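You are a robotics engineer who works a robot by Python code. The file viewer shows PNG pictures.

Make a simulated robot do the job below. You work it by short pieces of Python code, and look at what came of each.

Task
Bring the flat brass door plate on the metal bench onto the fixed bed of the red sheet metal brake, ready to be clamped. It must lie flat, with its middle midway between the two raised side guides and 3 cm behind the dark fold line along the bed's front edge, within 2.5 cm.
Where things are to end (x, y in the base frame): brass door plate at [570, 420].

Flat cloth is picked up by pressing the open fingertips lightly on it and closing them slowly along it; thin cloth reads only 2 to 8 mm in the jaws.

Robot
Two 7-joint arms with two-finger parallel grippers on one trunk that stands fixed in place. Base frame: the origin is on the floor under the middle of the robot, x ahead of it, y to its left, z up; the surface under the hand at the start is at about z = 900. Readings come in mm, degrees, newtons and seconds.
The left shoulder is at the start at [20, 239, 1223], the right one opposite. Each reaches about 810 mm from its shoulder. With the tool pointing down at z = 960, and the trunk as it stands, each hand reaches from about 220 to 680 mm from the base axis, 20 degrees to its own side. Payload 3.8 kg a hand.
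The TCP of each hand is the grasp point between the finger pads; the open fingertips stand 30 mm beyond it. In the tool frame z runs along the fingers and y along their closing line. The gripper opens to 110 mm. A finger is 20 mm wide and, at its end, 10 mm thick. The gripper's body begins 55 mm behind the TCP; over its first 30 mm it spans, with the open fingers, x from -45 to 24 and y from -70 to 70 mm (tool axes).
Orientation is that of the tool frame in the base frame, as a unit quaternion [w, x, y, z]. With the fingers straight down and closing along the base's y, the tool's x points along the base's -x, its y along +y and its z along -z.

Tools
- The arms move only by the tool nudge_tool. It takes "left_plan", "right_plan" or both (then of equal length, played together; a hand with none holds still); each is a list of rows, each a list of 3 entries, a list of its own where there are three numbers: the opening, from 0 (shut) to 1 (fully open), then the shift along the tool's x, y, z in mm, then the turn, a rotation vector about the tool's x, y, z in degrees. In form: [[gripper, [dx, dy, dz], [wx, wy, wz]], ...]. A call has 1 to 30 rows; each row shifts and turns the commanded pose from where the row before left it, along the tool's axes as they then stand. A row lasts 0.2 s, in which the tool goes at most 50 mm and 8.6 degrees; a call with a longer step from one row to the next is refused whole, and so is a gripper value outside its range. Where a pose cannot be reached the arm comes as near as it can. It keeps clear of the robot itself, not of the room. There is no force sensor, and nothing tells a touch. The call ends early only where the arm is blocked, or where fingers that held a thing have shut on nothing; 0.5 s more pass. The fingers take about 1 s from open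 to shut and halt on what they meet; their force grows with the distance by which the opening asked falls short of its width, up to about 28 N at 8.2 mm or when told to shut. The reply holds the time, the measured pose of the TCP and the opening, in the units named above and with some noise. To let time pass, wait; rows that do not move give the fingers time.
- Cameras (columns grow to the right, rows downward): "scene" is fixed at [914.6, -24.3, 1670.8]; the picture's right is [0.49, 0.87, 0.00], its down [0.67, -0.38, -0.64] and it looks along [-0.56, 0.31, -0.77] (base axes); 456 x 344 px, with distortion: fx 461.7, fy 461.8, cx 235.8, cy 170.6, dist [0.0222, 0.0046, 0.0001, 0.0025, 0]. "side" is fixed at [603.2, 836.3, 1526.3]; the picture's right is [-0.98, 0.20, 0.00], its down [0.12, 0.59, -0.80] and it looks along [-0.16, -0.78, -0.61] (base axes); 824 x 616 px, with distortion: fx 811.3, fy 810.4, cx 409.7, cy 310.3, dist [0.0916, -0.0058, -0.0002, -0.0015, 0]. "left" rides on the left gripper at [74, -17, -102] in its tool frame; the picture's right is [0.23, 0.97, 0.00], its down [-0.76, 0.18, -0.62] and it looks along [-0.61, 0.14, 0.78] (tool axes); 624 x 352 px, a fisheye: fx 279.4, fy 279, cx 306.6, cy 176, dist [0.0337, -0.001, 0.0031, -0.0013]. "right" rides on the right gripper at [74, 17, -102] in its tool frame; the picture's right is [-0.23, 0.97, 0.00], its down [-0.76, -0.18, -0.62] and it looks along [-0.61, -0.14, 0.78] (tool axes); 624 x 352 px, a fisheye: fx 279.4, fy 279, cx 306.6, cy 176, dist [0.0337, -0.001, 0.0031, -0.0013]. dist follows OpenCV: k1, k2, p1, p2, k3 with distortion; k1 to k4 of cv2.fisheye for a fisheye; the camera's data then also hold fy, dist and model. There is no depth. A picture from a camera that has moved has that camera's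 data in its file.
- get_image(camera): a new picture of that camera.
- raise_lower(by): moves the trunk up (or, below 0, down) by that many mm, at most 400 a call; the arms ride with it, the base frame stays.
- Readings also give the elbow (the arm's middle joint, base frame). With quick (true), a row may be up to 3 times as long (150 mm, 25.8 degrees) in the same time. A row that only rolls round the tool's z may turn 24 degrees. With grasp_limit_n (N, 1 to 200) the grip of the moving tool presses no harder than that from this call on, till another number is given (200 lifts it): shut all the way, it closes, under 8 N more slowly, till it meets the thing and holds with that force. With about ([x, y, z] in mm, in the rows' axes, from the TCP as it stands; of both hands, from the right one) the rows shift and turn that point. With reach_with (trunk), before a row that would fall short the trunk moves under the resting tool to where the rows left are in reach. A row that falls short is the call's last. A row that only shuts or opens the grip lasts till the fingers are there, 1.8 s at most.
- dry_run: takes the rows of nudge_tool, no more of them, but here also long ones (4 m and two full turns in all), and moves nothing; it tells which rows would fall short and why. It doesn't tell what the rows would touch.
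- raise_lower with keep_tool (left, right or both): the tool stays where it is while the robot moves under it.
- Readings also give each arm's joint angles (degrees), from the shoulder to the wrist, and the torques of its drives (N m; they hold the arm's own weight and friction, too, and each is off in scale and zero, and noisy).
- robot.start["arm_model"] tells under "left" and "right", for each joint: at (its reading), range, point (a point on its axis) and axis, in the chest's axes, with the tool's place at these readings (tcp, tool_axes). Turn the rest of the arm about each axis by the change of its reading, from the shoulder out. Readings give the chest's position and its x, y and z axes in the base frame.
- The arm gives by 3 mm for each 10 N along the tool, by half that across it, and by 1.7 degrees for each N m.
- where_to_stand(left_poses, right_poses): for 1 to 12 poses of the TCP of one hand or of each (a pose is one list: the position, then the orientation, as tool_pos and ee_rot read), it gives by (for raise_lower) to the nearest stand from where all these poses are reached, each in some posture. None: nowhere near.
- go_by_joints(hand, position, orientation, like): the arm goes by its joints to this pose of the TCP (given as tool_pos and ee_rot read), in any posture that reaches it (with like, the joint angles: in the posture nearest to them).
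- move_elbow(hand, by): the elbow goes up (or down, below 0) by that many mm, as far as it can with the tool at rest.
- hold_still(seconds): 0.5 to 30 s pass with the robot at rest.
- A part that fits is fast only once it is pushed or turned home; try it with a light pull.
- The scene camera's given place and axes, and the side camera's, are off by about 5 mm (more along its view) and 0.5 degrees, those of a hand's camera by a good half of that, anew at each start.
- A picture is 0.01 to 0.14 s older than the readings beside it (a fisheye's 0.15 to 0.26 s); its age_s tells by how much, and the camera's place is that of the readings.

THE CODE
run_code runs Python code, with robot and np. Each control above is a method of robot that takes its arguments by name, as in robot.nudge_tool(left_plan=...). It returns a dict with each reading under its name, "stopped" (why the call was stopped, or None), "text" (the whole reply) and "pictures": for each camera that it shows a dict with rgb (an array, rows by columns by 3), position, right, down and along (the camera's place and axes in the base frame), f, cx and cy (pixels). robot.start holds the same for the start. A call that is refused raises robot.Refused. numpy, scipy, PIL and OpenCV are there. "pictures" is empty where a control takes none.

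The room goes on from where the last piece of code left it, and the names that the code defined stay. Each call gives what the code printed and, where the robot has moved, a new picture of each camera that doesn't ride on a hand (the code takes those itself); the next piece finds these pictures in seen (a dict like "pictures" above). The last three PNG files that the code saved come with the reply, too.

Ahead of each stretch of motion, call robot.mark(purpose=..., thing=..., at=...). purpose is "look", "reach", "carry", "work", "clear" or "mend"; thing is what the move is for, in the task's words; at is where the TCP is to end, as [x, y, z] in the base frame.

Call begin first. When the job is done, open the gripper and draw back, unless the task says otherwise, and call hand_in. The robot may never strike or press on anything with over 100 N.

Request:
begin()

```text
The code runs in /workdir/runs/start0.
time_s: 0.0
left_tool_pos: [419.3, 409.0, 1241.8]
left_ee_rot: [0.0, 0.0, 1.0, 0.0]
left_width: 109.9
left_joint angles: [116.4, 63.5, -88.2, 90.1, 102.7, -115.2, 29.6]
left_joint torques: [12.95, -8.0, 9.53, -3.14, -0.15, 0.09, 0.12]
left_elbow: [171.3, 515.5, 1299.8]
right_tool_pos: [418.9, 42.6, 1213.2]
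right_ee_rot: [0.0, 0.0, 1.0, 0.0]
right_width: 109.7
right_joint angles: [101.6, 2.4, -72.2, 77.5, -82.0, 110.1, -101.6]
right_joint torques: [16.99, 0.14, 5.65, -0.76, 0.07, -0.01, -0.05]
right_elbow: [334.2, -223.0, 1298.6]
trunk travel left (down, up): [-320.0, 250.0]
chest position: [-0.1, 0.6, 1222.8]
chest axes: [[1.0, 0.0, 0.0], [0.0, 1.0, 0.0], [0.0, 0.0, 1.0]]
at 0 s; pictures: scene, side
```

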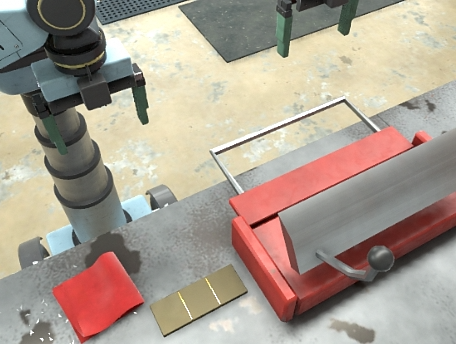

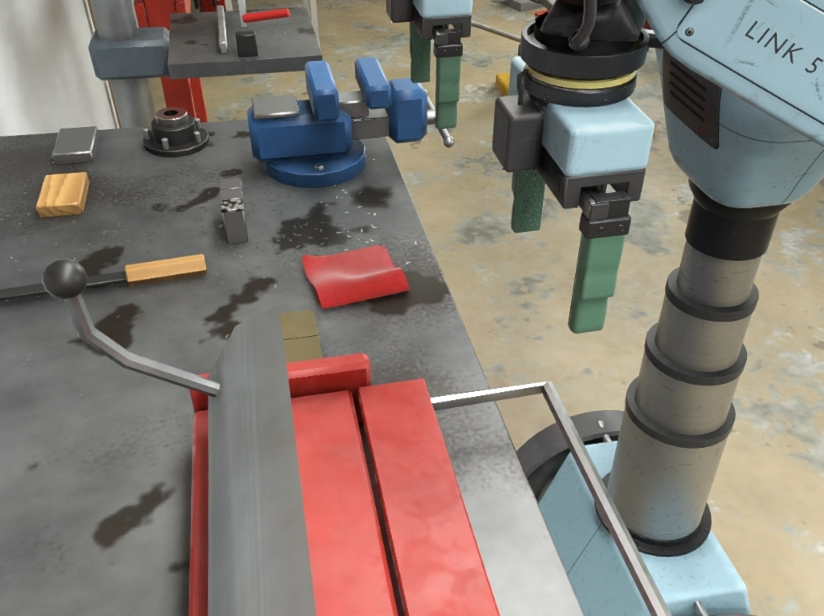

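```python
from PIL import Image
import cv2
print(robot.start.keys())
print(robot.start['arm_model'])
P={}
for c in ['scene','side','left','right']:
    r=robot.get_image(camera=c)
    p=r['pictures'][c]; P[c]=p
    print(c,{k:v for k,v in p.items() if k!='rgb'})
def save(p,name,s=2,box=None):
    im=Image.fromarray(p['rgb'].astype(np.uint8))
    if box: im=im.crop(box)
    im=im.resize((int(im.width*s),int(im.height*s)),Image.LANCZOS); im.save(name)
save(P['scene'],'a.png',3);save(P['left'],'b.png',2);save(P['right'],'c.png',2)
```

```text
dict_keys(['stopped', 'text', 'time_s', 'left_tool_pos', 'left_ee_rot', 'left_width', 'left_joint angles', 'left_joint torques', 'left_elbow', 'right_tool_pos', 'right_ee_rot', 'right_width', 'right_joint angles', 'right_joint torques', 'right_elbow', 'trunk travel left (down, up)', 'chest position', 'chest axes', 'pictures', 'arm_model'])
{'left': {'at': [116.36, 63.51, -88.19, 90.07, 102.69, -115.17, 29.64], 'range': [[-66.0, 170.0], [-23.0, 147.0], [-147.0, 147.0], [2.0, 144.0], [-164.0, 164.0], [-115.0, 115.0], [-172.0, 172.0]], 'point': [[20.0, 169.8, 0.0], [20.0, 238.8, 0.0], [58.7, 325.4, 19.2], [172.1, 514.2, 76.4], [258.9, 498.1, 122.8], [418.2, 407.6, 208.9], [418.2, 407.6, 153.9]], 'axis': [[0.0, -1.0, 0.0], [-0.444, 0.0, 0.896], [-0.3996, -0.895, -0.1981], [0.4692, -0.0141, -0.883], [-0.787, 0.4469, -0.4253], [-0.4939, -0.8695, 0.0003], [0.0001, 0.0003, 1.0]], 'slides': [False, False, False, False, False, False, False], 'tcp': [418.2, 407.6, 18.9], 'tool_axes': [[-1.0, -0.0007, 0.0001], [-0.0007, 1.0, -0.0003], [-0.0001, -0.0003, -1.0]]}, 'right': {'at': [101.6, 2.38, -72.22, 77.55, -82.04, 110.07, -101.61], 'range': [[-66.0, 170.0], [-23.0, 147.0], [-147.0, 147.0], [2.0, 144.0], [-164.0, 164.0], [-115.0, 115.0], [-172.0,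 172.0]], 'point': [[20.0, -169.8, 0.0], [20.0, -238.8, 0.0], [114.7, -242.8, 19.4], [334.9, -224.1, 73.8], [381.3, -143.7, 110.4], [419.5, 42.5, 179.8], [419.5, 42.5, 124.8]], 'axis': [[0.0, -1.0, 0.0], [0.201, 0.0, -0.9796], [0.9787, -0.0416, 0.2009], [-0.2039, -0.305, 0.9303], [0.189, 0.9201, 0.3431], [-0.9795, 0.2012, 0.0001], [-0.0001, 0.0, -1.0]], 'slides': [False, False, False, False, False, False, False], 'tcp': [419.5, 42.5, -10.2], 'tool_axes': [[-1.0, -0.0001, 0.0001], [-0.0001, 1.0, 0.0], [-0.0001, 0.0, -1.0]]}}
scene {'position': array([ 914.6,  -24.3, 1670.8]), 'right': array([0.4924, 0.8704, 0.    ]), 'down': array([ 0.6697, -0.3789, -0.6387]), 'along': array([-0.5559,  0.3145, -0.7695]), 'f': 461.7, 'cx': 235.8, 'cy': 170.6, 'fy': 461.8, 'dist': array([0.0222, 0.0046, 0.0001, 0.0025, 0.    ]), 'model': 'radial', 'age_s': 0.028}
side {'position': array([ 603.2,  836.3, 1526.3]), 'right': array([-0.9797,  0.2003,  0.    ]), 'down': array([ 0.1213,  0.5936, -0.7956]), 'along': array([-0.1593, -0.7795, -0.6058]), 'f': 811.3, 'cx': 409.7, 'cy': 310.3, 'fy': 810.4, 'dist': array([ 0.0916, -0.0058, -0.0002, -0.0015,  0.    ]), 'model': 'radial', 'age_s': 0.04}
left {'position': array([ 343. ,  391.9, 1345.4]), 'right': array([-2.283e-01,  9.736e-01, -7.000e-04]), 'down': array([0.7611, 0.1789, 0.6235]), 'along': array([ 0.6071,  0.1419, -0.7819]), 'f': 279.4, 'cx': 306.6, 'cy': 176.0, 'fy': 279.0, 'dist': array([ 0.0337, -0.001 ,  0.0031, -0.0013]), 'model': 'fisheye', 'age_s': 0.229}
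right {'position': array([ 345.7,   57.5, 1316.6]), 'right': array([2.275e-01, 9.738e-01, 2.000e-04]), 'down': array([ 0.761 , -0.178 ,  0.6238]), 'along': array([ 0.6076, -0.1418, -0.7815]), 'f': 279.4, 'cx': 306.6, 'cy': 176.0, 'fy': 279.0, 'dist': array([ 0.0337, -0.001 ,  0.0031, -0.0013]), 'model': 'fisheye', 'age_s': 0.157}
at 0 s; pictures: a.png, b.png, c.png
```

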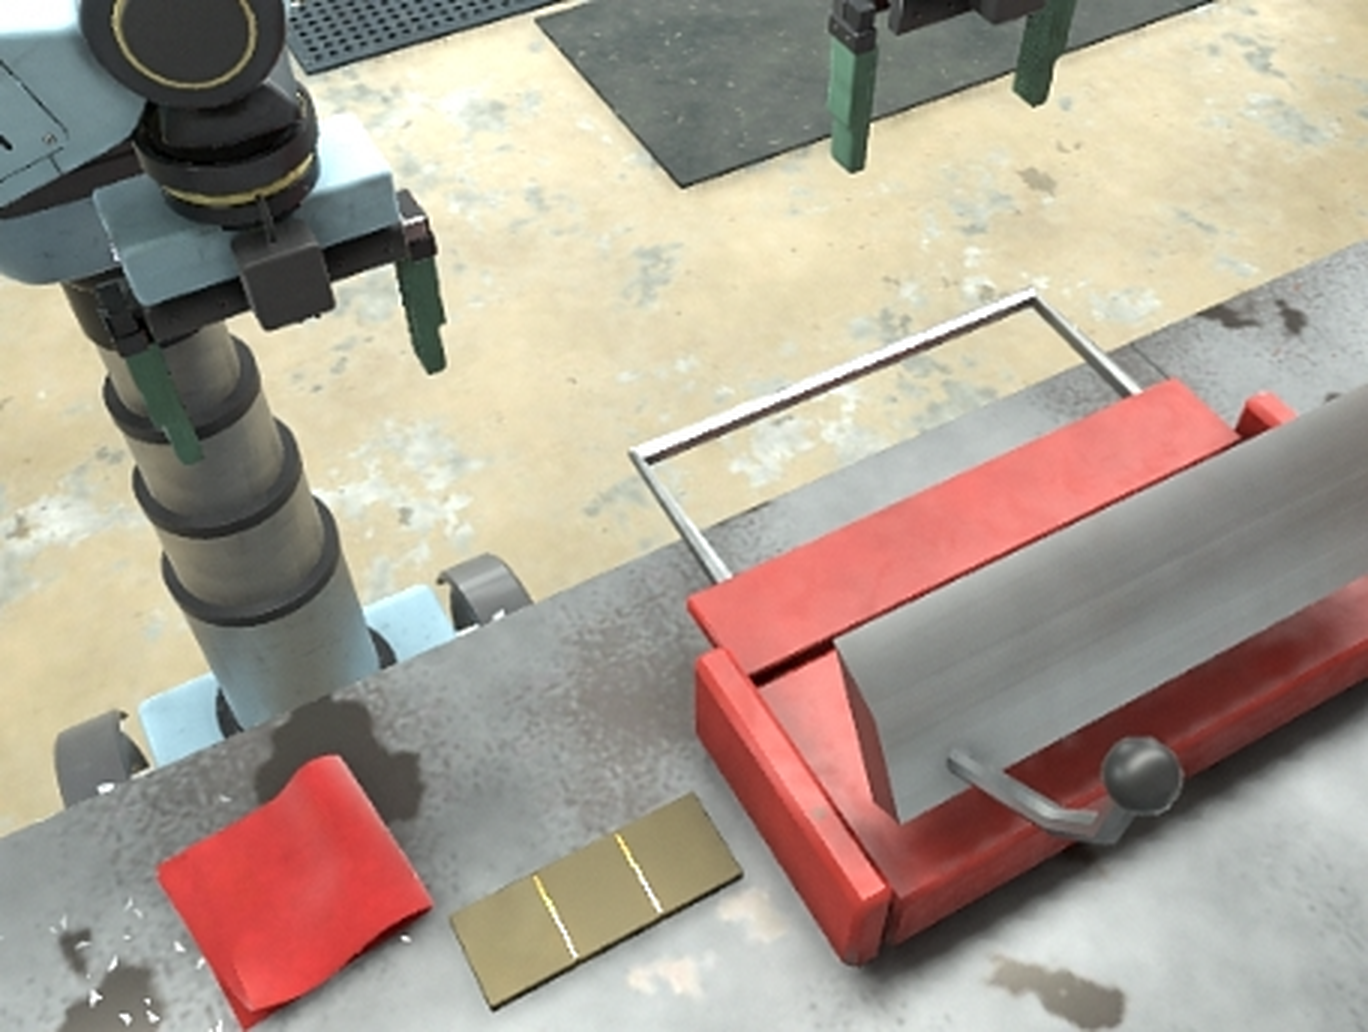

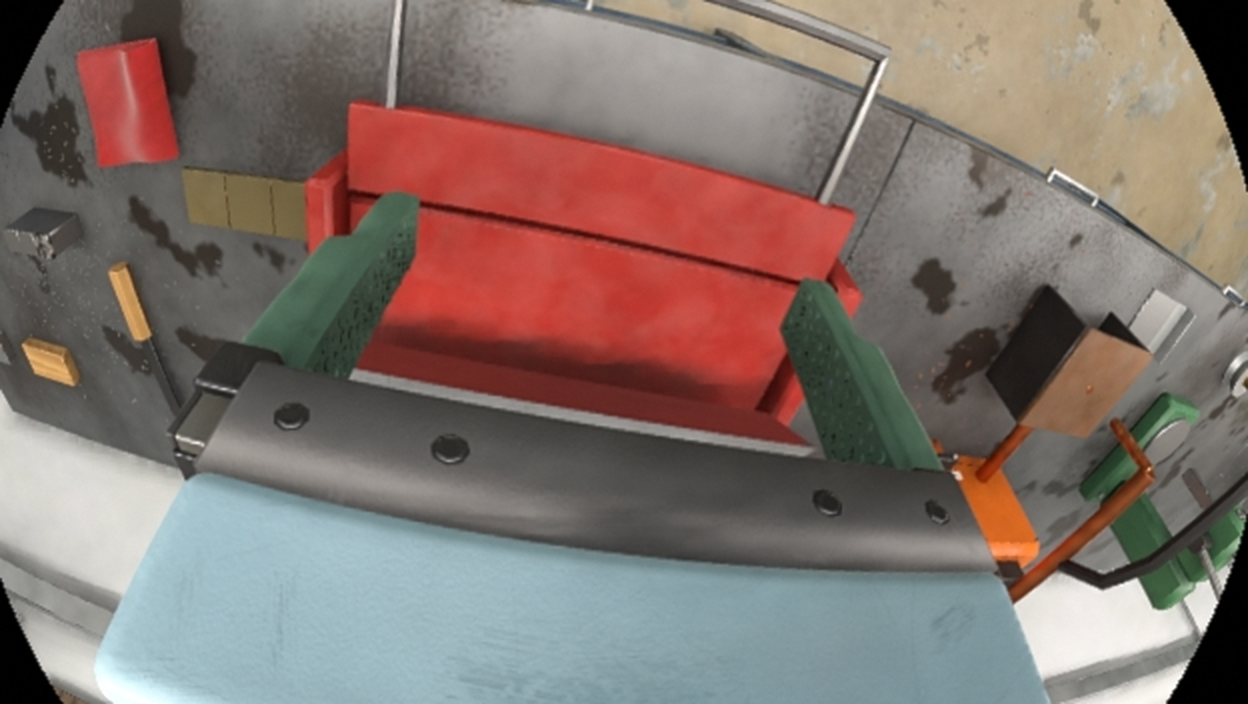

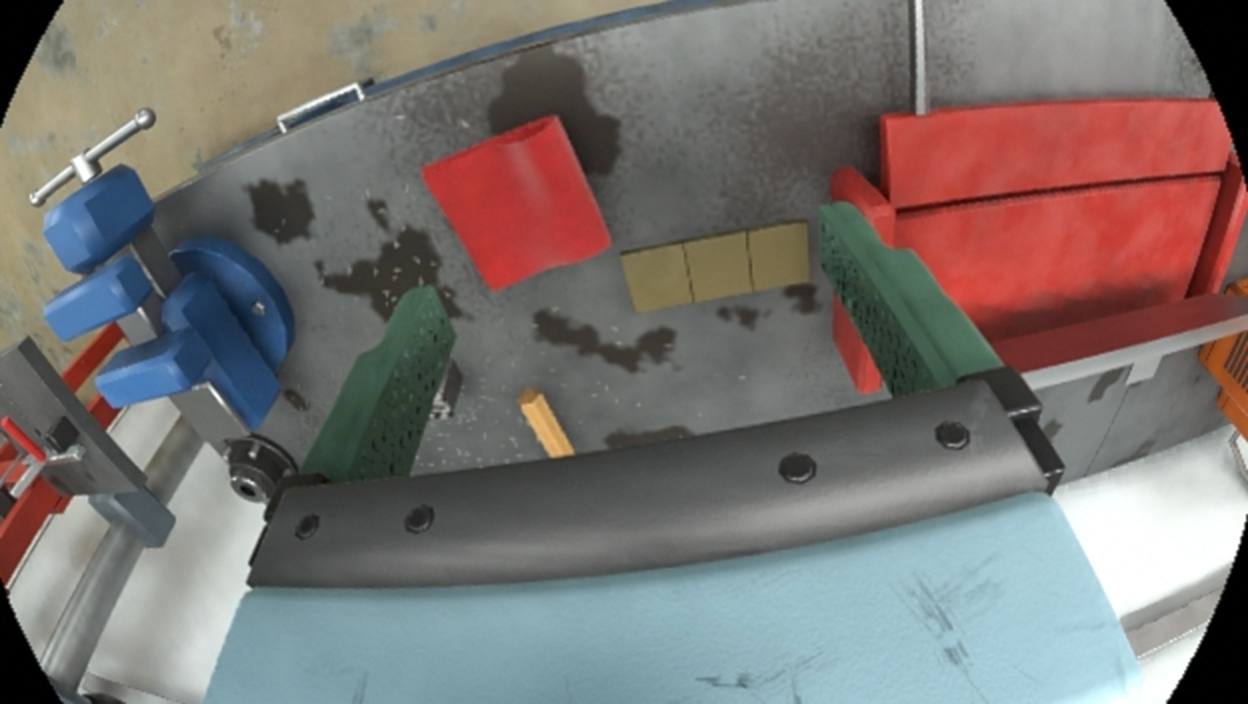

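```python
def ray(p,u,v):
    K=np.array([[p['f'],0,p['cx']],[0,p['fy'],p['cy']],[0,0,1.]])
    pt=np.array([[[u,v]]],float)
    if p['model']=='fisheye': n=cv2.fisheye.undistortPoints(pt,K,np.array(p['dist'],float))[0,0]
    else: n=cv2.undistortPoints(pt,K,np.array(p['dist'],float))[0,0]
    d=n[0]*p['right']+n[1]*p['down']+p['along']
    return np.array(p['position'],float),d/np.linalg.norm(d)
def onz(p,u,v,z):
    o,d=ray(p,u,v); return o+d*(z-o[2])/d[2]
def proj(p,X):
    X=np.atleast_2d(np.array(X,float))-p['position']
    c=np.stack([X@p['right'],X@p['down'],X@p['along']],1)
    K=np.array([[p['f'],0,p['cx']],[0,p['fy'],p['cy']],[0,0,1.]])
    if p['model']=='fisheye': return cv2.fisheye.projectPoints(c[None],np.zeros(3),np.zeros(3),K,np.array(p['dist'],float))[0][0]
    return cv2.projectPoints(c,np.zeros(3),np.zeros(3),K,np.array(p['dist'],float))[0][:,0]
def tri(obs):
    A=np.zeros((3,3));b=np.zeros(3);R=[]
    for p,u,v in obs:
        o,d=ray(p,u,v);M=np.eye(3)-np.outer(d,d);A+=M;b+=M@o;R.append((o,M))
    X=np.linalg.solve(A,b)
    return X.round(1),[round(float(np.linalg.norm(M@(X-o))),1) for o,M in R]
def zoom(p,name,box,s,step=10):
    from PIL import ImageDraw
    im=Image.fromarray(p['rgb'].astype(np.uint8)).crop(box)
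    im=im.resize((im.width*s,im.height*s),Image.BICUBIC)
    d=ImageDraw.Draw(im)
    for u in range(-(-box[0]//step)*step,box[2],step):
        x=(u-box[0]+.5)*s; d.line([x,0,x,8],fill=(0,255,255)); d.text((x+2,8),str(u),fill=(0,255,255))
    for v in range(-(-box[1]//step)*step,box[3],step):
        y=(v-box[1]+.5)*s; d.line([0,y,8,y],fill=(0,255,255)); d.text((10,y-4),str(v),fill=(0,255,255))
    im.save(name)
zoom(P['scene'],'a.png',(140,180,340,344),6)
zoom(P['side'],'b.png',(150,280,570,616),3,20)
zoom(P['right'],'c.png',(290,30,624,230),4,20)
```

```text
at 0 s; pictures: a.png, b.png, c.png
```

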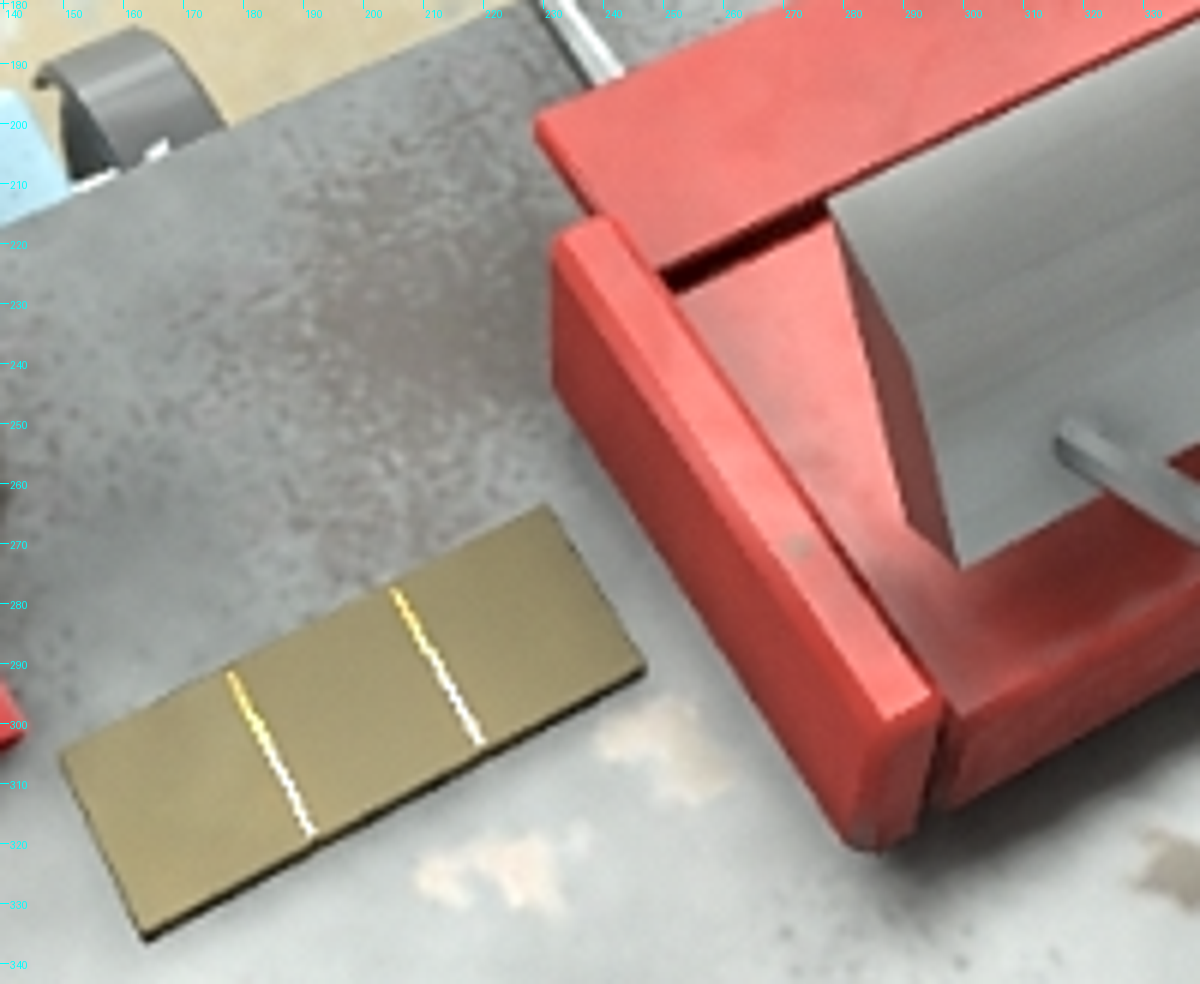

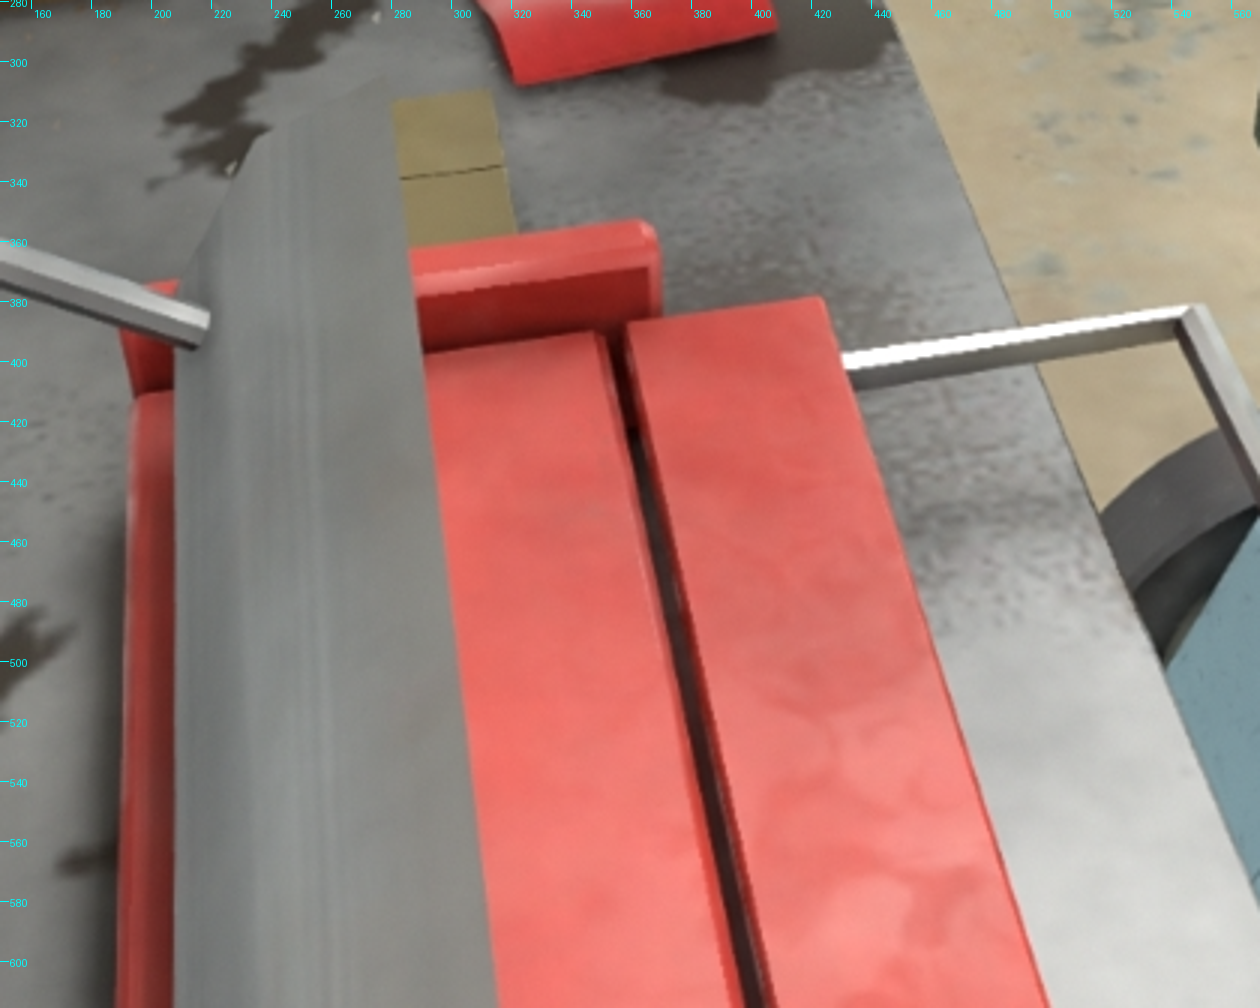

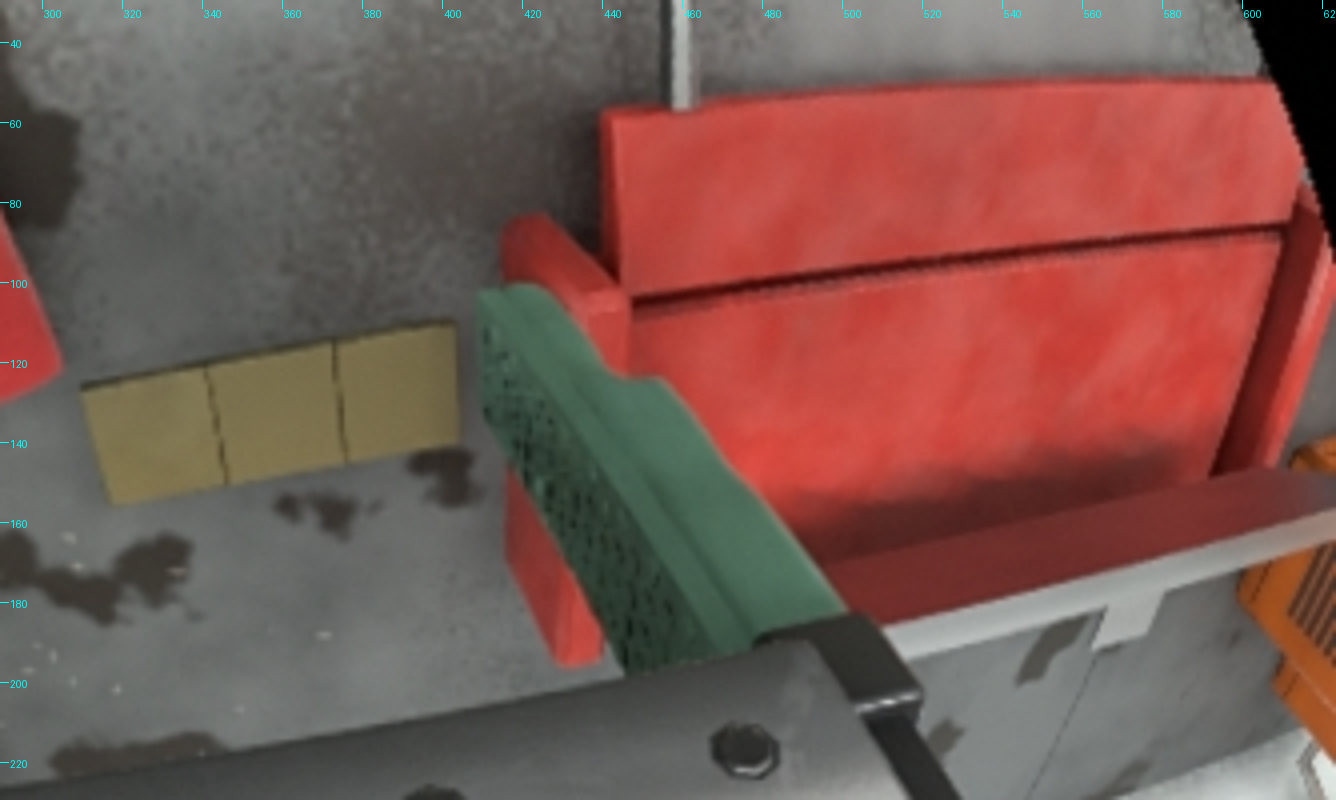

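```python
zoom(P['left'],'a.png',(80,30,270,200),6,10)
zoom(P['left'],'b.png',(270,60,460,240),6,10)
zoom(P['scene'],'c.png',(300,90,456,300),5,10)
S,D,L,R=P['scene'],P['side'],P['left'],P['right']
def zs(x,y): return (S,140+x/6-.5,180+y/6-.5)
def zd(x,y): return (D,150+x/3-.5,280+y/3-.5)
def zr(x,y): return (R,290+x/4-.5,30+y/4-.5)
def zl(x,y): return (L,x/2-.5,y/2-.5)
print('plate near-right',tri([zs(60,754),zd(490,90),zr(82,388),zl(183,168)]))
print('plate far-right',tri([zs(145,932),zr(112,505),zl(190,222)]))
print('plate near-left',tri([zs(546,503),zr(454,325)]))
print('plate far-left',tri([zs(646,666),zr(459,443)]))
for a in [zs(60,754),zs(145,932),zs(546,503),zs(646,666),zr(82,388),zr(112,505),zr(454,325),zr(459,443),zd(490,90)]: print(onz(*a,904).round(1))
print('apron front right',tri([zs(537,118),zd(822,297),zr(610,113),zl(350,103)]))
print('apron front left',tri([(S,1174/3-.5,378/3-.5),zl(853,210)]))
print('handle right',tri([(S,632/3-.5,450/3-.5),zd(1200,306)]))
print('handle left',tri([(S,1034/3-.5,289/3-.5),zl(888,50)]))
print('bar tip right',tri([zs(829,203),zd(388,75)]))
print('bar mid right',tri([zs(908,350),zd(256,135)]))
print('bar low right',tri([zs(960,568),zd(178,285)]))
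```

```text
plate near-right (array([558.1,  12.6, 908.1]), [6.1, 1.9, 3.9, 3.9])
plate far-right (array([616.2,  12.9, 911.2]), [4.5, 3.9, 4.4])
plate near-left (array([558. , 166.1, 921.5]), [0.2, 0.2])
plate far-left (array([616.7, 166.7, 918.6]), [0.1, 0.1])
[550.9   9.1 904. ]
[610.3   9.7 904. ]
[549.6 170.8 904. ]
[610.9 170.5 904. ]
[564.7  12.3 904. ]
[625.7  12.2 904. ]
[567.4 170.7 904. ]
[626.6 170.7 904. ]
[559.3   9.4 904. ]
apron front right (array([462.2, 220.6, 958.8]), [5.8, 2.2, 5.0, 3.0])
apron front left (array([460. , 611. , 966.1]), [3.4, 3.4])
handle right (array([330.5, 248.6, 957.8]), [5.6, 5.6])
handle left (array([337. , 582.7, 969.7]), [2.0, 2.0])
bar tip right (array([ 598.6,  230.5, 1082.4]), [2.9, 2.9])
bar mid right (array([ 638.7,  230.7, 1066.4]), [4.2, 4.2])
bar low right (array([ 671.6,  229.7, 1008.9]), [2.4, 2.4])
at 0 s; pictures: a.png, b.png, c.png
```

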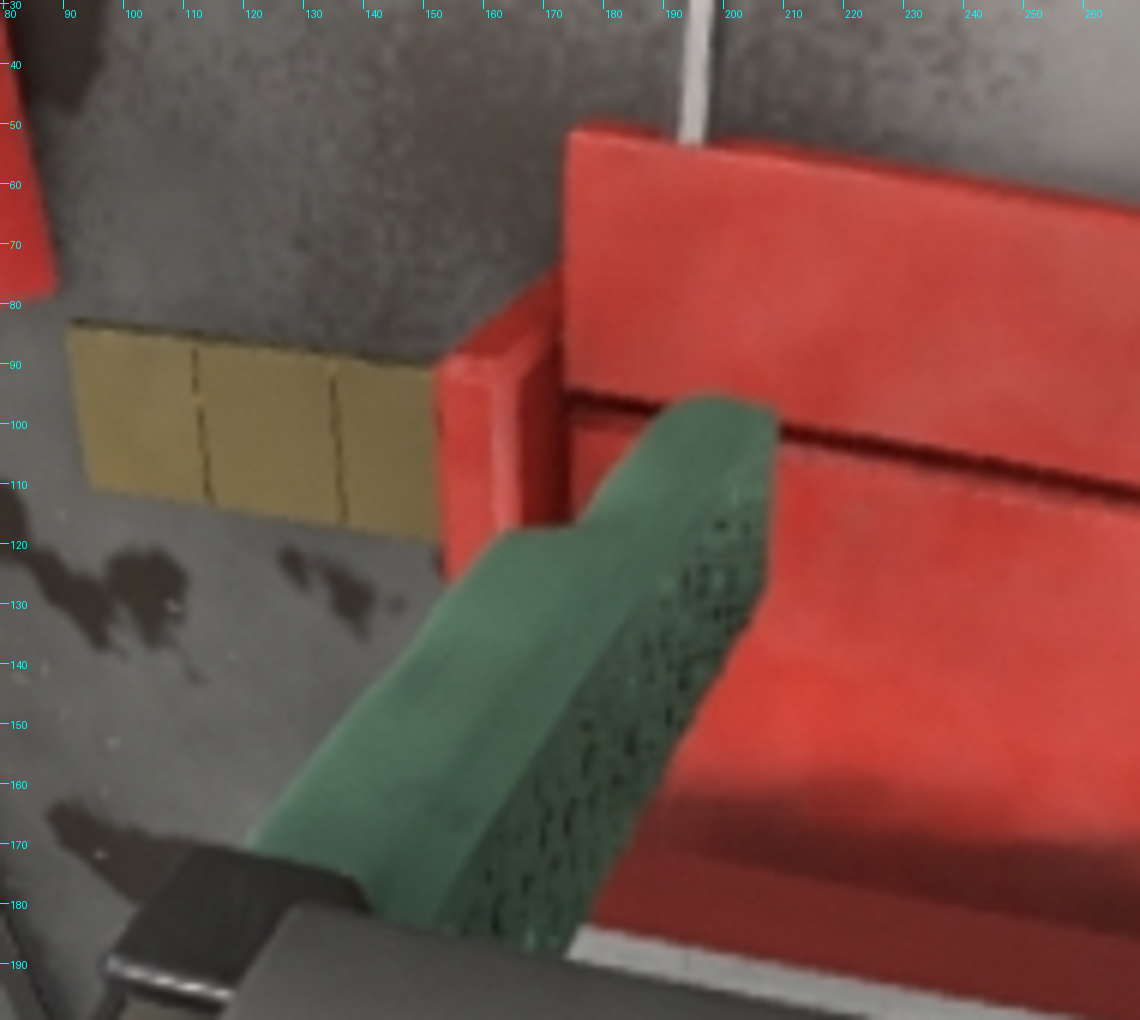

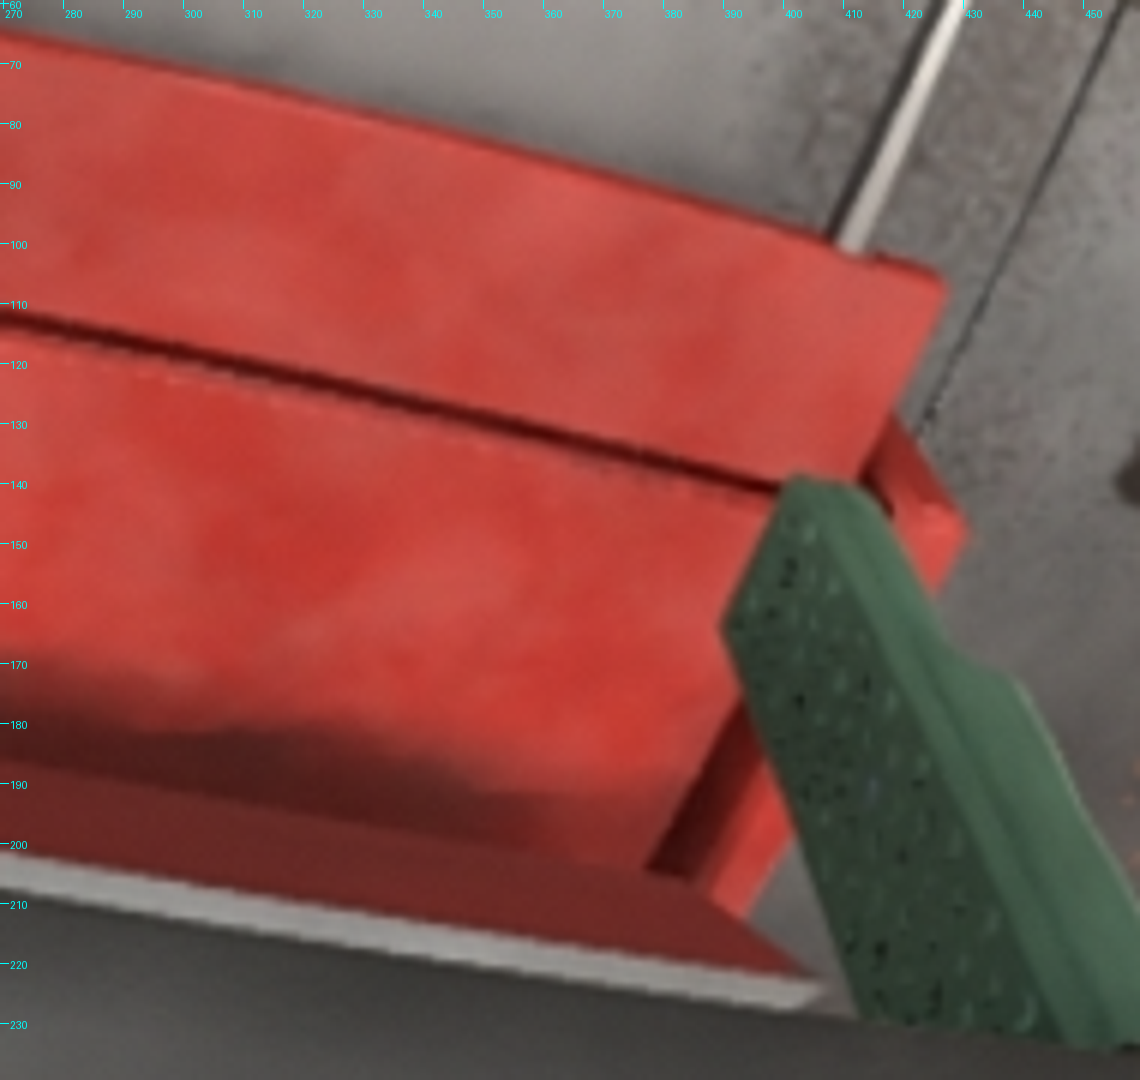

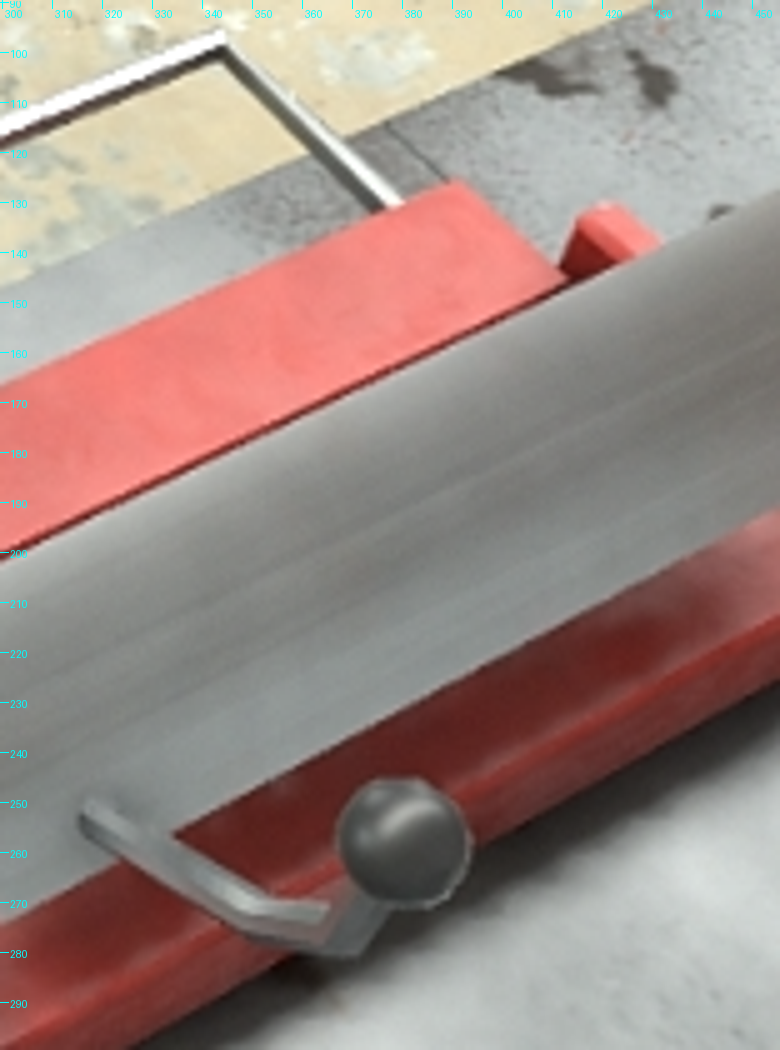

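```python
from scipy.spatial.transform import Rotation as Rot
def avg(c,n=8):
    rs=[robot.get_image(camera=c) for i in range(n)]
    ps=[r['pictures'][c] for r in rs]
    p=dict(ps[0])
    for k in ['position','right','down','along']: p[k]=np.mean([q[k] for q in ps],0)
    p['rgb']=np.mean([q['rgb'].astype(float) for q in ps],0)
    return p,rs
for c in ['scene','side','left','right']:
    P[c],rs=avg(c)
    print(c,P[c]['position'],np.std([r['pictures'][c]['position'] for r in rs],0))
print(rs[-1]['text'])
S,D,L,R=P['scene'],P['side'],P['left'],P['right']
LT=dict(L); LT.update(position=np.array([74,-17,-102.]),right=np.array([.2279,.9737,0]),down=np.array([-.761,.1785,-.6236]),along=np.array([-.6073,.1418,.7817]))
def onax(p,u,v,ax,val):
    o,d=ray(p,u,v); return (o+d*(val-o[ax])/d[ax]).round(1)
for x,y in [(258,362),(950,470),(192,475),(998,574),(97,660),(1048,700)]:
    print((x,y),onax(LT,x/2-.5,y/2-.5,0,24))
for x,y in [(418,200),(805,280),(781,328)]:
    print('tip',onax(LT,x/2-.5,y/2-.5,2,30))
zoom(D,'a.png',(470,20,700,350),4,20)
zoom(S,'b.png',(0,20,170,170),7,10)
```

```text
scene [ 914.6  -24.3 1670.8] [1.13686838e-13 3.55271368e-15 2.27373675e-13]
side [ 603.2  836.3 1526.3] [1.13686838e-13 1.13686838e-13 2.27373675e-13]
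left [ 343.   391.9 1345.4] [0.00000000e+00 5.68434189e-14 2.27373675e-13]
right [ 345.7   57.5 1316.6] [5.68434189e-14 0.00000000e+00 2.27373675e-13]
taken
(258, 362) [ 24.  -52.8 -53.1]
(950, 470) [ 24.   50.3 -52. ]
(192, 475) [ 24.  -52.  -72.1]
(998, 574) [ 24.   50.3 -71.8]
(97, 660) [ 24.  -52.1 -94.5]
(1048, 700) [ 24.   50.4 -91.4]
tip [  9.6 -54.5  30. ]
tip [ 9.7 53.7 30. ]
tip [-7.8 53.4 30. ]
at 0 s; pictures: a.png, b.png
```

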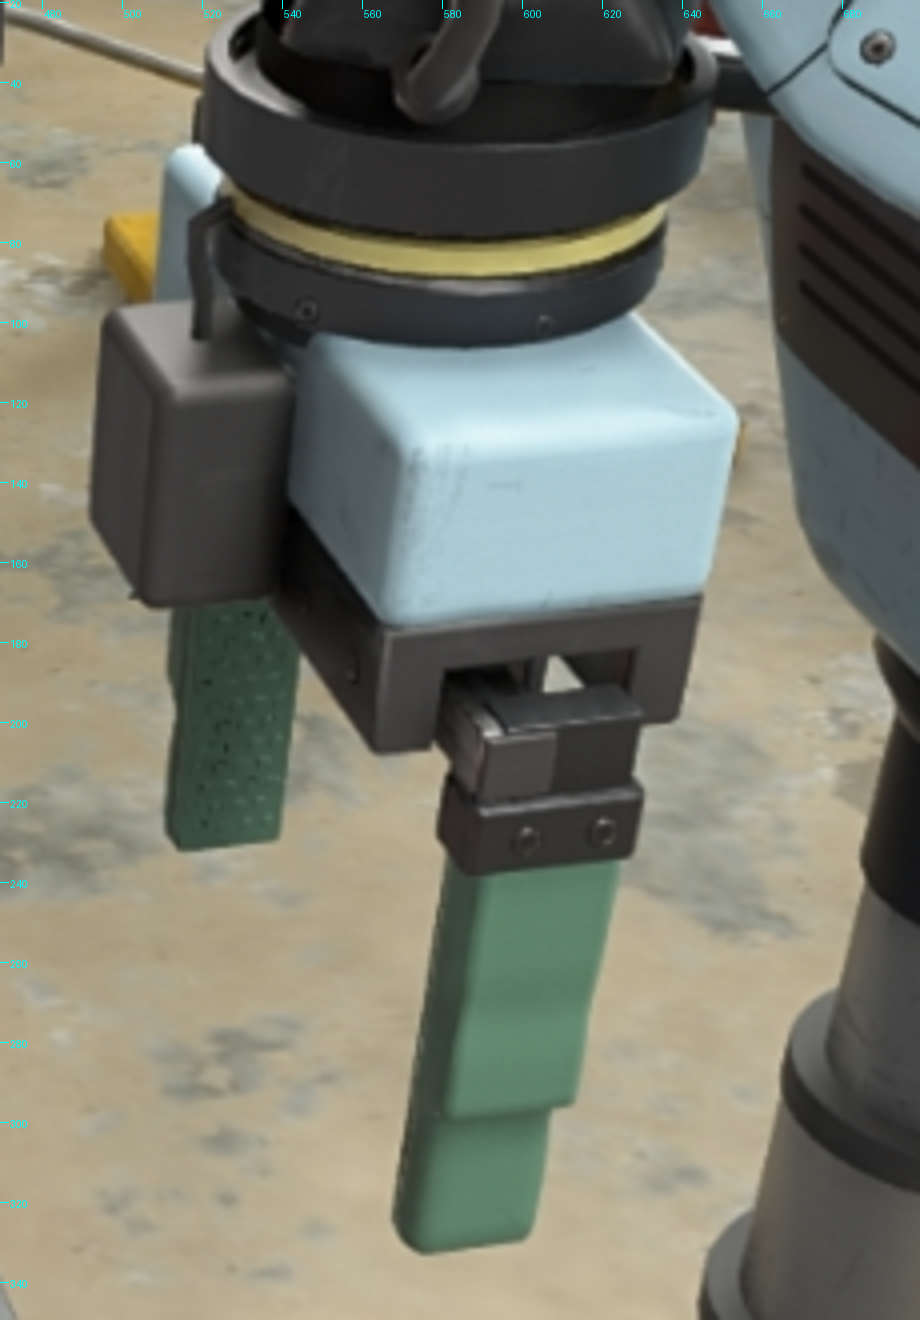

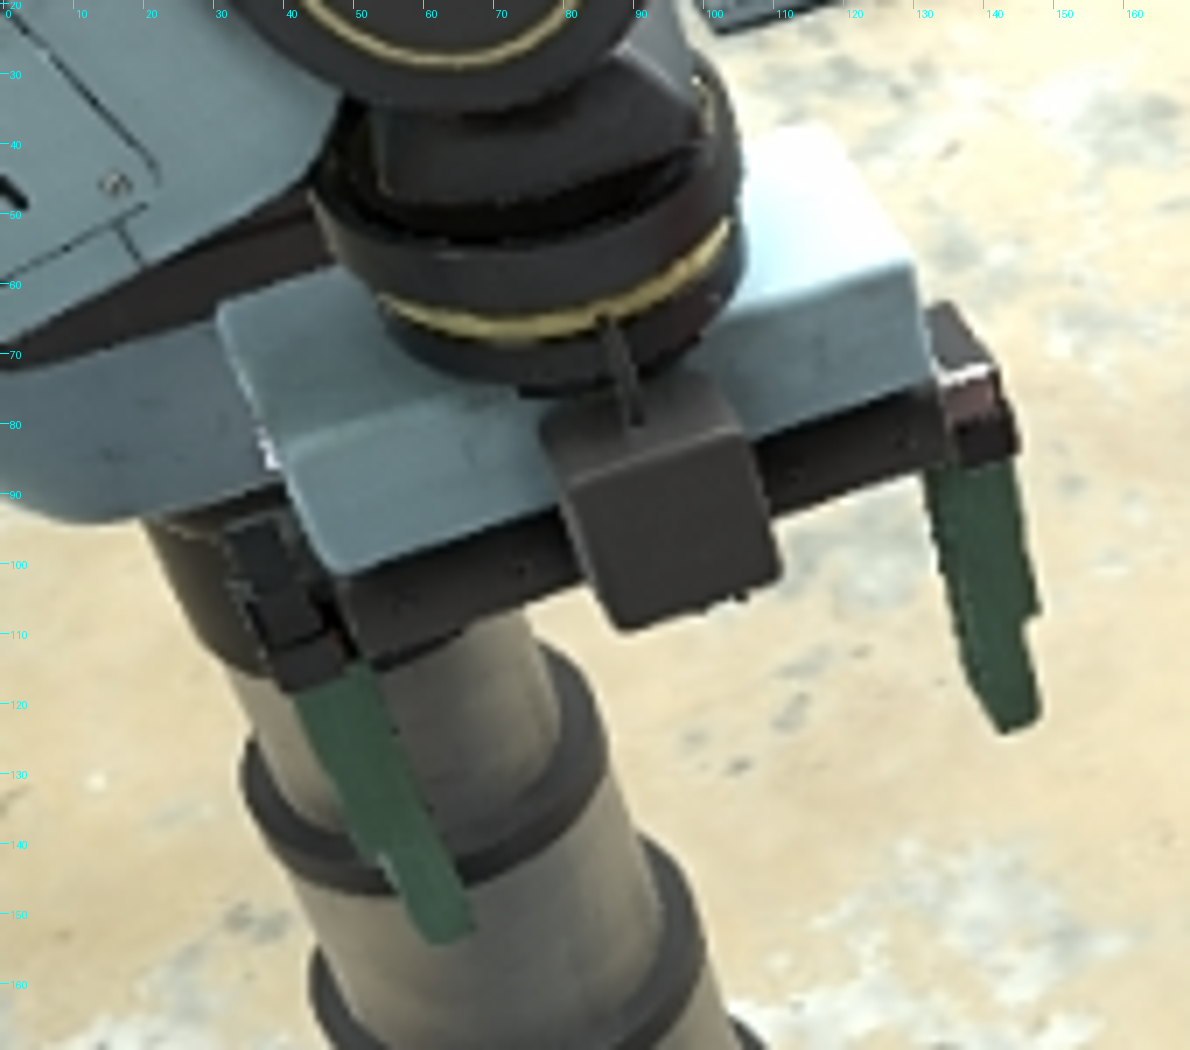

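```python
from scipy.optimize import least_squares
def la(x,y): return (80+x/6-.5,30+y/6-.5)
def lb(x,y): return (270+x/6-.5,60+y/6-.5)
def sc(x,y): return (300+x/5-.5,90+y/5-.5)
s_=lambda x,y: zs(x,y)[1:]; d_=lambda x,y: zd(x,y)[1:]; r_=lambda x,y: zr(x,y)[1:]
OBS={
'p_nr':dict(scene=s_(60,754),side=d_(490,90),right=r_(82,391),left=la(68,326)),
'p_fr':dict(scene=s_(145,932),right=r_(112,505),left=la(89,484)),
'p_nl':dict(scene=s_(546,503),right=r_(455,326)),
'p_fl':dict(scene=s_(646,666),right=r_(459,443)),
'l1n':dict(scene=s_(229,671),side=d_(503,166),right=r_(207,369),left=la(194,341)),
'l1f':dict(scene=s_(316,838),right=r_(227,486),left=la(210,503)),
'l2n':dict(scene=s_(391,585),right=r_(334,345),left=la(331,357)),
'l2f':dict(scene=s_(484,748),right=r_(347,463),left=la(345,524)),
'ap_r':dict(scene=s_(537,118),side=d_(822,297),right=r_(612,115),left=la(568,131)),
'ap_l':dict(scene=sc(461,179),left=lb(948,281)),
'h_r':dict(scene=(632/3-.5,450/3-.5),side=d_(1200,306)),
'h_l':dict(scene=sc(226,29),left=(888/2-.5,50/2-.5)),
'bar_t':dict(scene=s_(829,203),side=d_(388,75)),
'bar_m':dict(scene=s_(908,350),side=d_(256,135)),
'bar_l':dict(scene=s_(960,568),side=d_(178,285)),
'bed_r':dict(side=d_(598,332),left=la(568,414)),
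'cloth':dict(scene=(432/3-.5,906/3-.5),side=d_(518,85),right=r_(63,367),left=la(57,293)),
}
def adj(p,v):
    q=dict(p); Rm=Rot.from_rotvec(np.radians(v[3:])).as_matrix()
    q['position']=p['position']+v[:3]
    for k in ['right','down','along']: q[k]=Rm@p[k]
    return q
cams=['scene','side','left','right']; names=list(OBS)
X0=np.array([tri([(P[c],*uv) for c,uv in OBS[n].items()])[0] for n in names])
def res(x):
    C={c:adj(P[c],x[6*i:6*i+6]) for i,c in enumerate(cams)}; X=dict(zip(names,x[24:].reshape(-1,3)))
    r=[]
    for i,c in enumerate(cams):
        r+=list(x[6*i:6*i+3]/(4 if i<2 else 2))+list(x[6*i+3:6*i+6]/(.4 if i<2 else .25))
    for n in names:
        for c,uv in OBS[n].items(): r+=list((proj(C[c],X[n])[0]-uv)/.7)
    zs_=np.array([X[n][2] for n in names[:8]]); r+=list((zs_-zs_.mean())/.3)
    r+=[(X['ap_r'][2]-X['ap_l'][2])/.5,(X['ap_r'][2]-X['bed_r'][2])/1,(X['h_r'][2]-X['h_l'][2])/.5]
    return np.array(r)
so=least_squares(res,np.r_[np.zeros(24),X0.ravel()],loss='soft_l1')
print(so.x[:24].reshape(4,6).round(2),so.cost)
for n,X in zip(names,so.x[24:].reshape(-1,3)): print(n,X.round(1))
CA={c:so.x[6*i:6*i+6] for i,c in enumerate(cams)}
C={c:adj(P[c],CA[c]) for c in cams}
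for uv in [lb(0,852),lb(0,888),lb(825,988),la(580,926)]:
    print('lip',onz(C['left'],*uv,1075).round(1),onz(C['left'],*uv,1082).round(1))
print('underside low corner',onax(C['scene'],*s_(908,522),1,229))
print('fold',onz(C['left'],*lb(0,318),960),onz(C['left'],*lb(700,470),960))
```

```text
[[ 0.71  2.08 -8.   -0.05 -0.54  0.04]
 [ 0.81  0.55 -0.04  0.05 -0.2   0.07]
 [ 0.6   0.16  1.55 -0.04 -0.14  0.02]
 [-1.08 -0.82 -0.33 -0.11  0.32 -0.06]] 10.712154302816794
p_nr [563.1  10.1 903. ]
p_fr [621.7  10.2 903.1]
p_nl [563.3 169.1 903.1]
p_fl [622.6 168.8 903. ]
l1n [563.6  62.8 903. ]
l1f [621.9  62.4 903.1]
l2n [563.  116.4 903. ]
l2f [621.8 116.4 903.1]
ap_r [466.  219.3 952.5]
ap_l [466.7 619.6 952.5]
h_r [336.8 247.3 950. ]
h_l [337.7 591.6 950. ]
bar_t [ 604.5  228.6 1077.9]
bar_m [ 645.5  229.1 1062. ]
bar_l [ 677.8  227.9 1004.9]
bed_r [544.9 220.9 952.6]
cloth [551.3   4.4 899.5]
lip [ 610.6  402.5 1075. ] [ 603.7  402.3 1082. ]
lip [ 622.1  404.2 1075. ] [ 614.9  403.9 1082. ]
lip [ 612.5  612.6 1075. ] [ 605.6  606.9 1082. ]
lip [ 610.3  270.6 1075. ] [ 603.4  273.7 1082. ]
underside low corner [655.2 229.  990.5]
fold [537.32291275 378.58800217 960.        ] [537.08724541 571.0213311  960.        ]
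at 0 s; pictures: none, as the robot has not moved
```

```python
R0=np.diag([-1.,1,-1])
def Rz(a): return Rot.from_euler('z',a,degrees=True).as_matrix()
def q2R(q): return Rot.from_quat([q[1],q[2],q[3],q[0]]).as_matrix()
def R2q(M):
    q=Rot.from_matrix(M).as_quat(); return [q[3],q[0],q[1],q[2]]
def mkrows(p,Rm,way):
    rows=[]
    for g,p2,R2 in way:
        rows.append([float(g),[float(v) for v in Rm.T@(np.array(p2)-p)],[float(v) for v in np.degrees(Rot.from_matrix(Rm.T@R2).as_rotvec())]])
        p,Rm=np.array(p2,float),R2
    return rows
def prof(n,ramp=3):
    v=np.minimum(1,np.minimum(np.arange(1,n+1),np.arange(n,0,-1))/ramp); return np.cumsum(v)/v.sum()
def bez(cp,t):
    cp=np.array(cp,float)
    while len(cp)>1: cp=cp[:-1]*(1-t)+cp[1:]*t
    return cp[0]
cp_,cR=np.array([418.5,408.6,1242.3]),R0
ctrl=[cp_,[500,330,1180],[560,120,1150],[592,103,1000]]
way=[(1-(1-80/110)*t,bez(ctrl,t),Rz(-90*t)@R0) for t in prof(15)]
for w in way: print(round(w[0],2),w[1].round())
rows=mkrows(cp_,cR,way+[(80/110,[592,103,931],Rz(-90)@R0)])
print(max(np.linalg.norm(r[1]) for r in rows[:-1]))
r=robot.dry_run(left_plan=rows); print(r)
print(robot.where_to_stand(left_poses=[[592,103,931]+R2q(Rz(-90)@R0),[552,420,982]+R2q(R0),[490,230,1040]+R2q(Rz(-60)@R0)]))
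```

```text
0.99 [ 425.  402. 1238.]
0.98 [ 437.  388. 1228.]
0.96 [ 455.  364. 1215.]
0.94 [ 471.  337. 1202.]
0.92 [ 487.  308. 1190.]
0.9 [ 503.  278. 1176.]
0.87 [ 517.  248. 1162.]
0.85 [ 530.  218. 1146.]
0.83 [ 543.  190. 1128.]
0.81 [ 555.  164. 1109.]
0.79 [ 565.  142. 1087.]
0.77 [ 575.  123. 1061.]
0.75 [ 584.  110. 1033.]
0.73 [ 589.  105. 1011.]
0.73 [ 592.  103. 1000.]
36.52516342825413
{'stopped': None, 'text': 'every row is in reach', 'every row is in reach': '', 'pictures': {}}
{'stopped': None, 'text': 'by: -100.0', 'by': -100.0, 'pictures': {}}
at 0 s; pictures: scene, side
```

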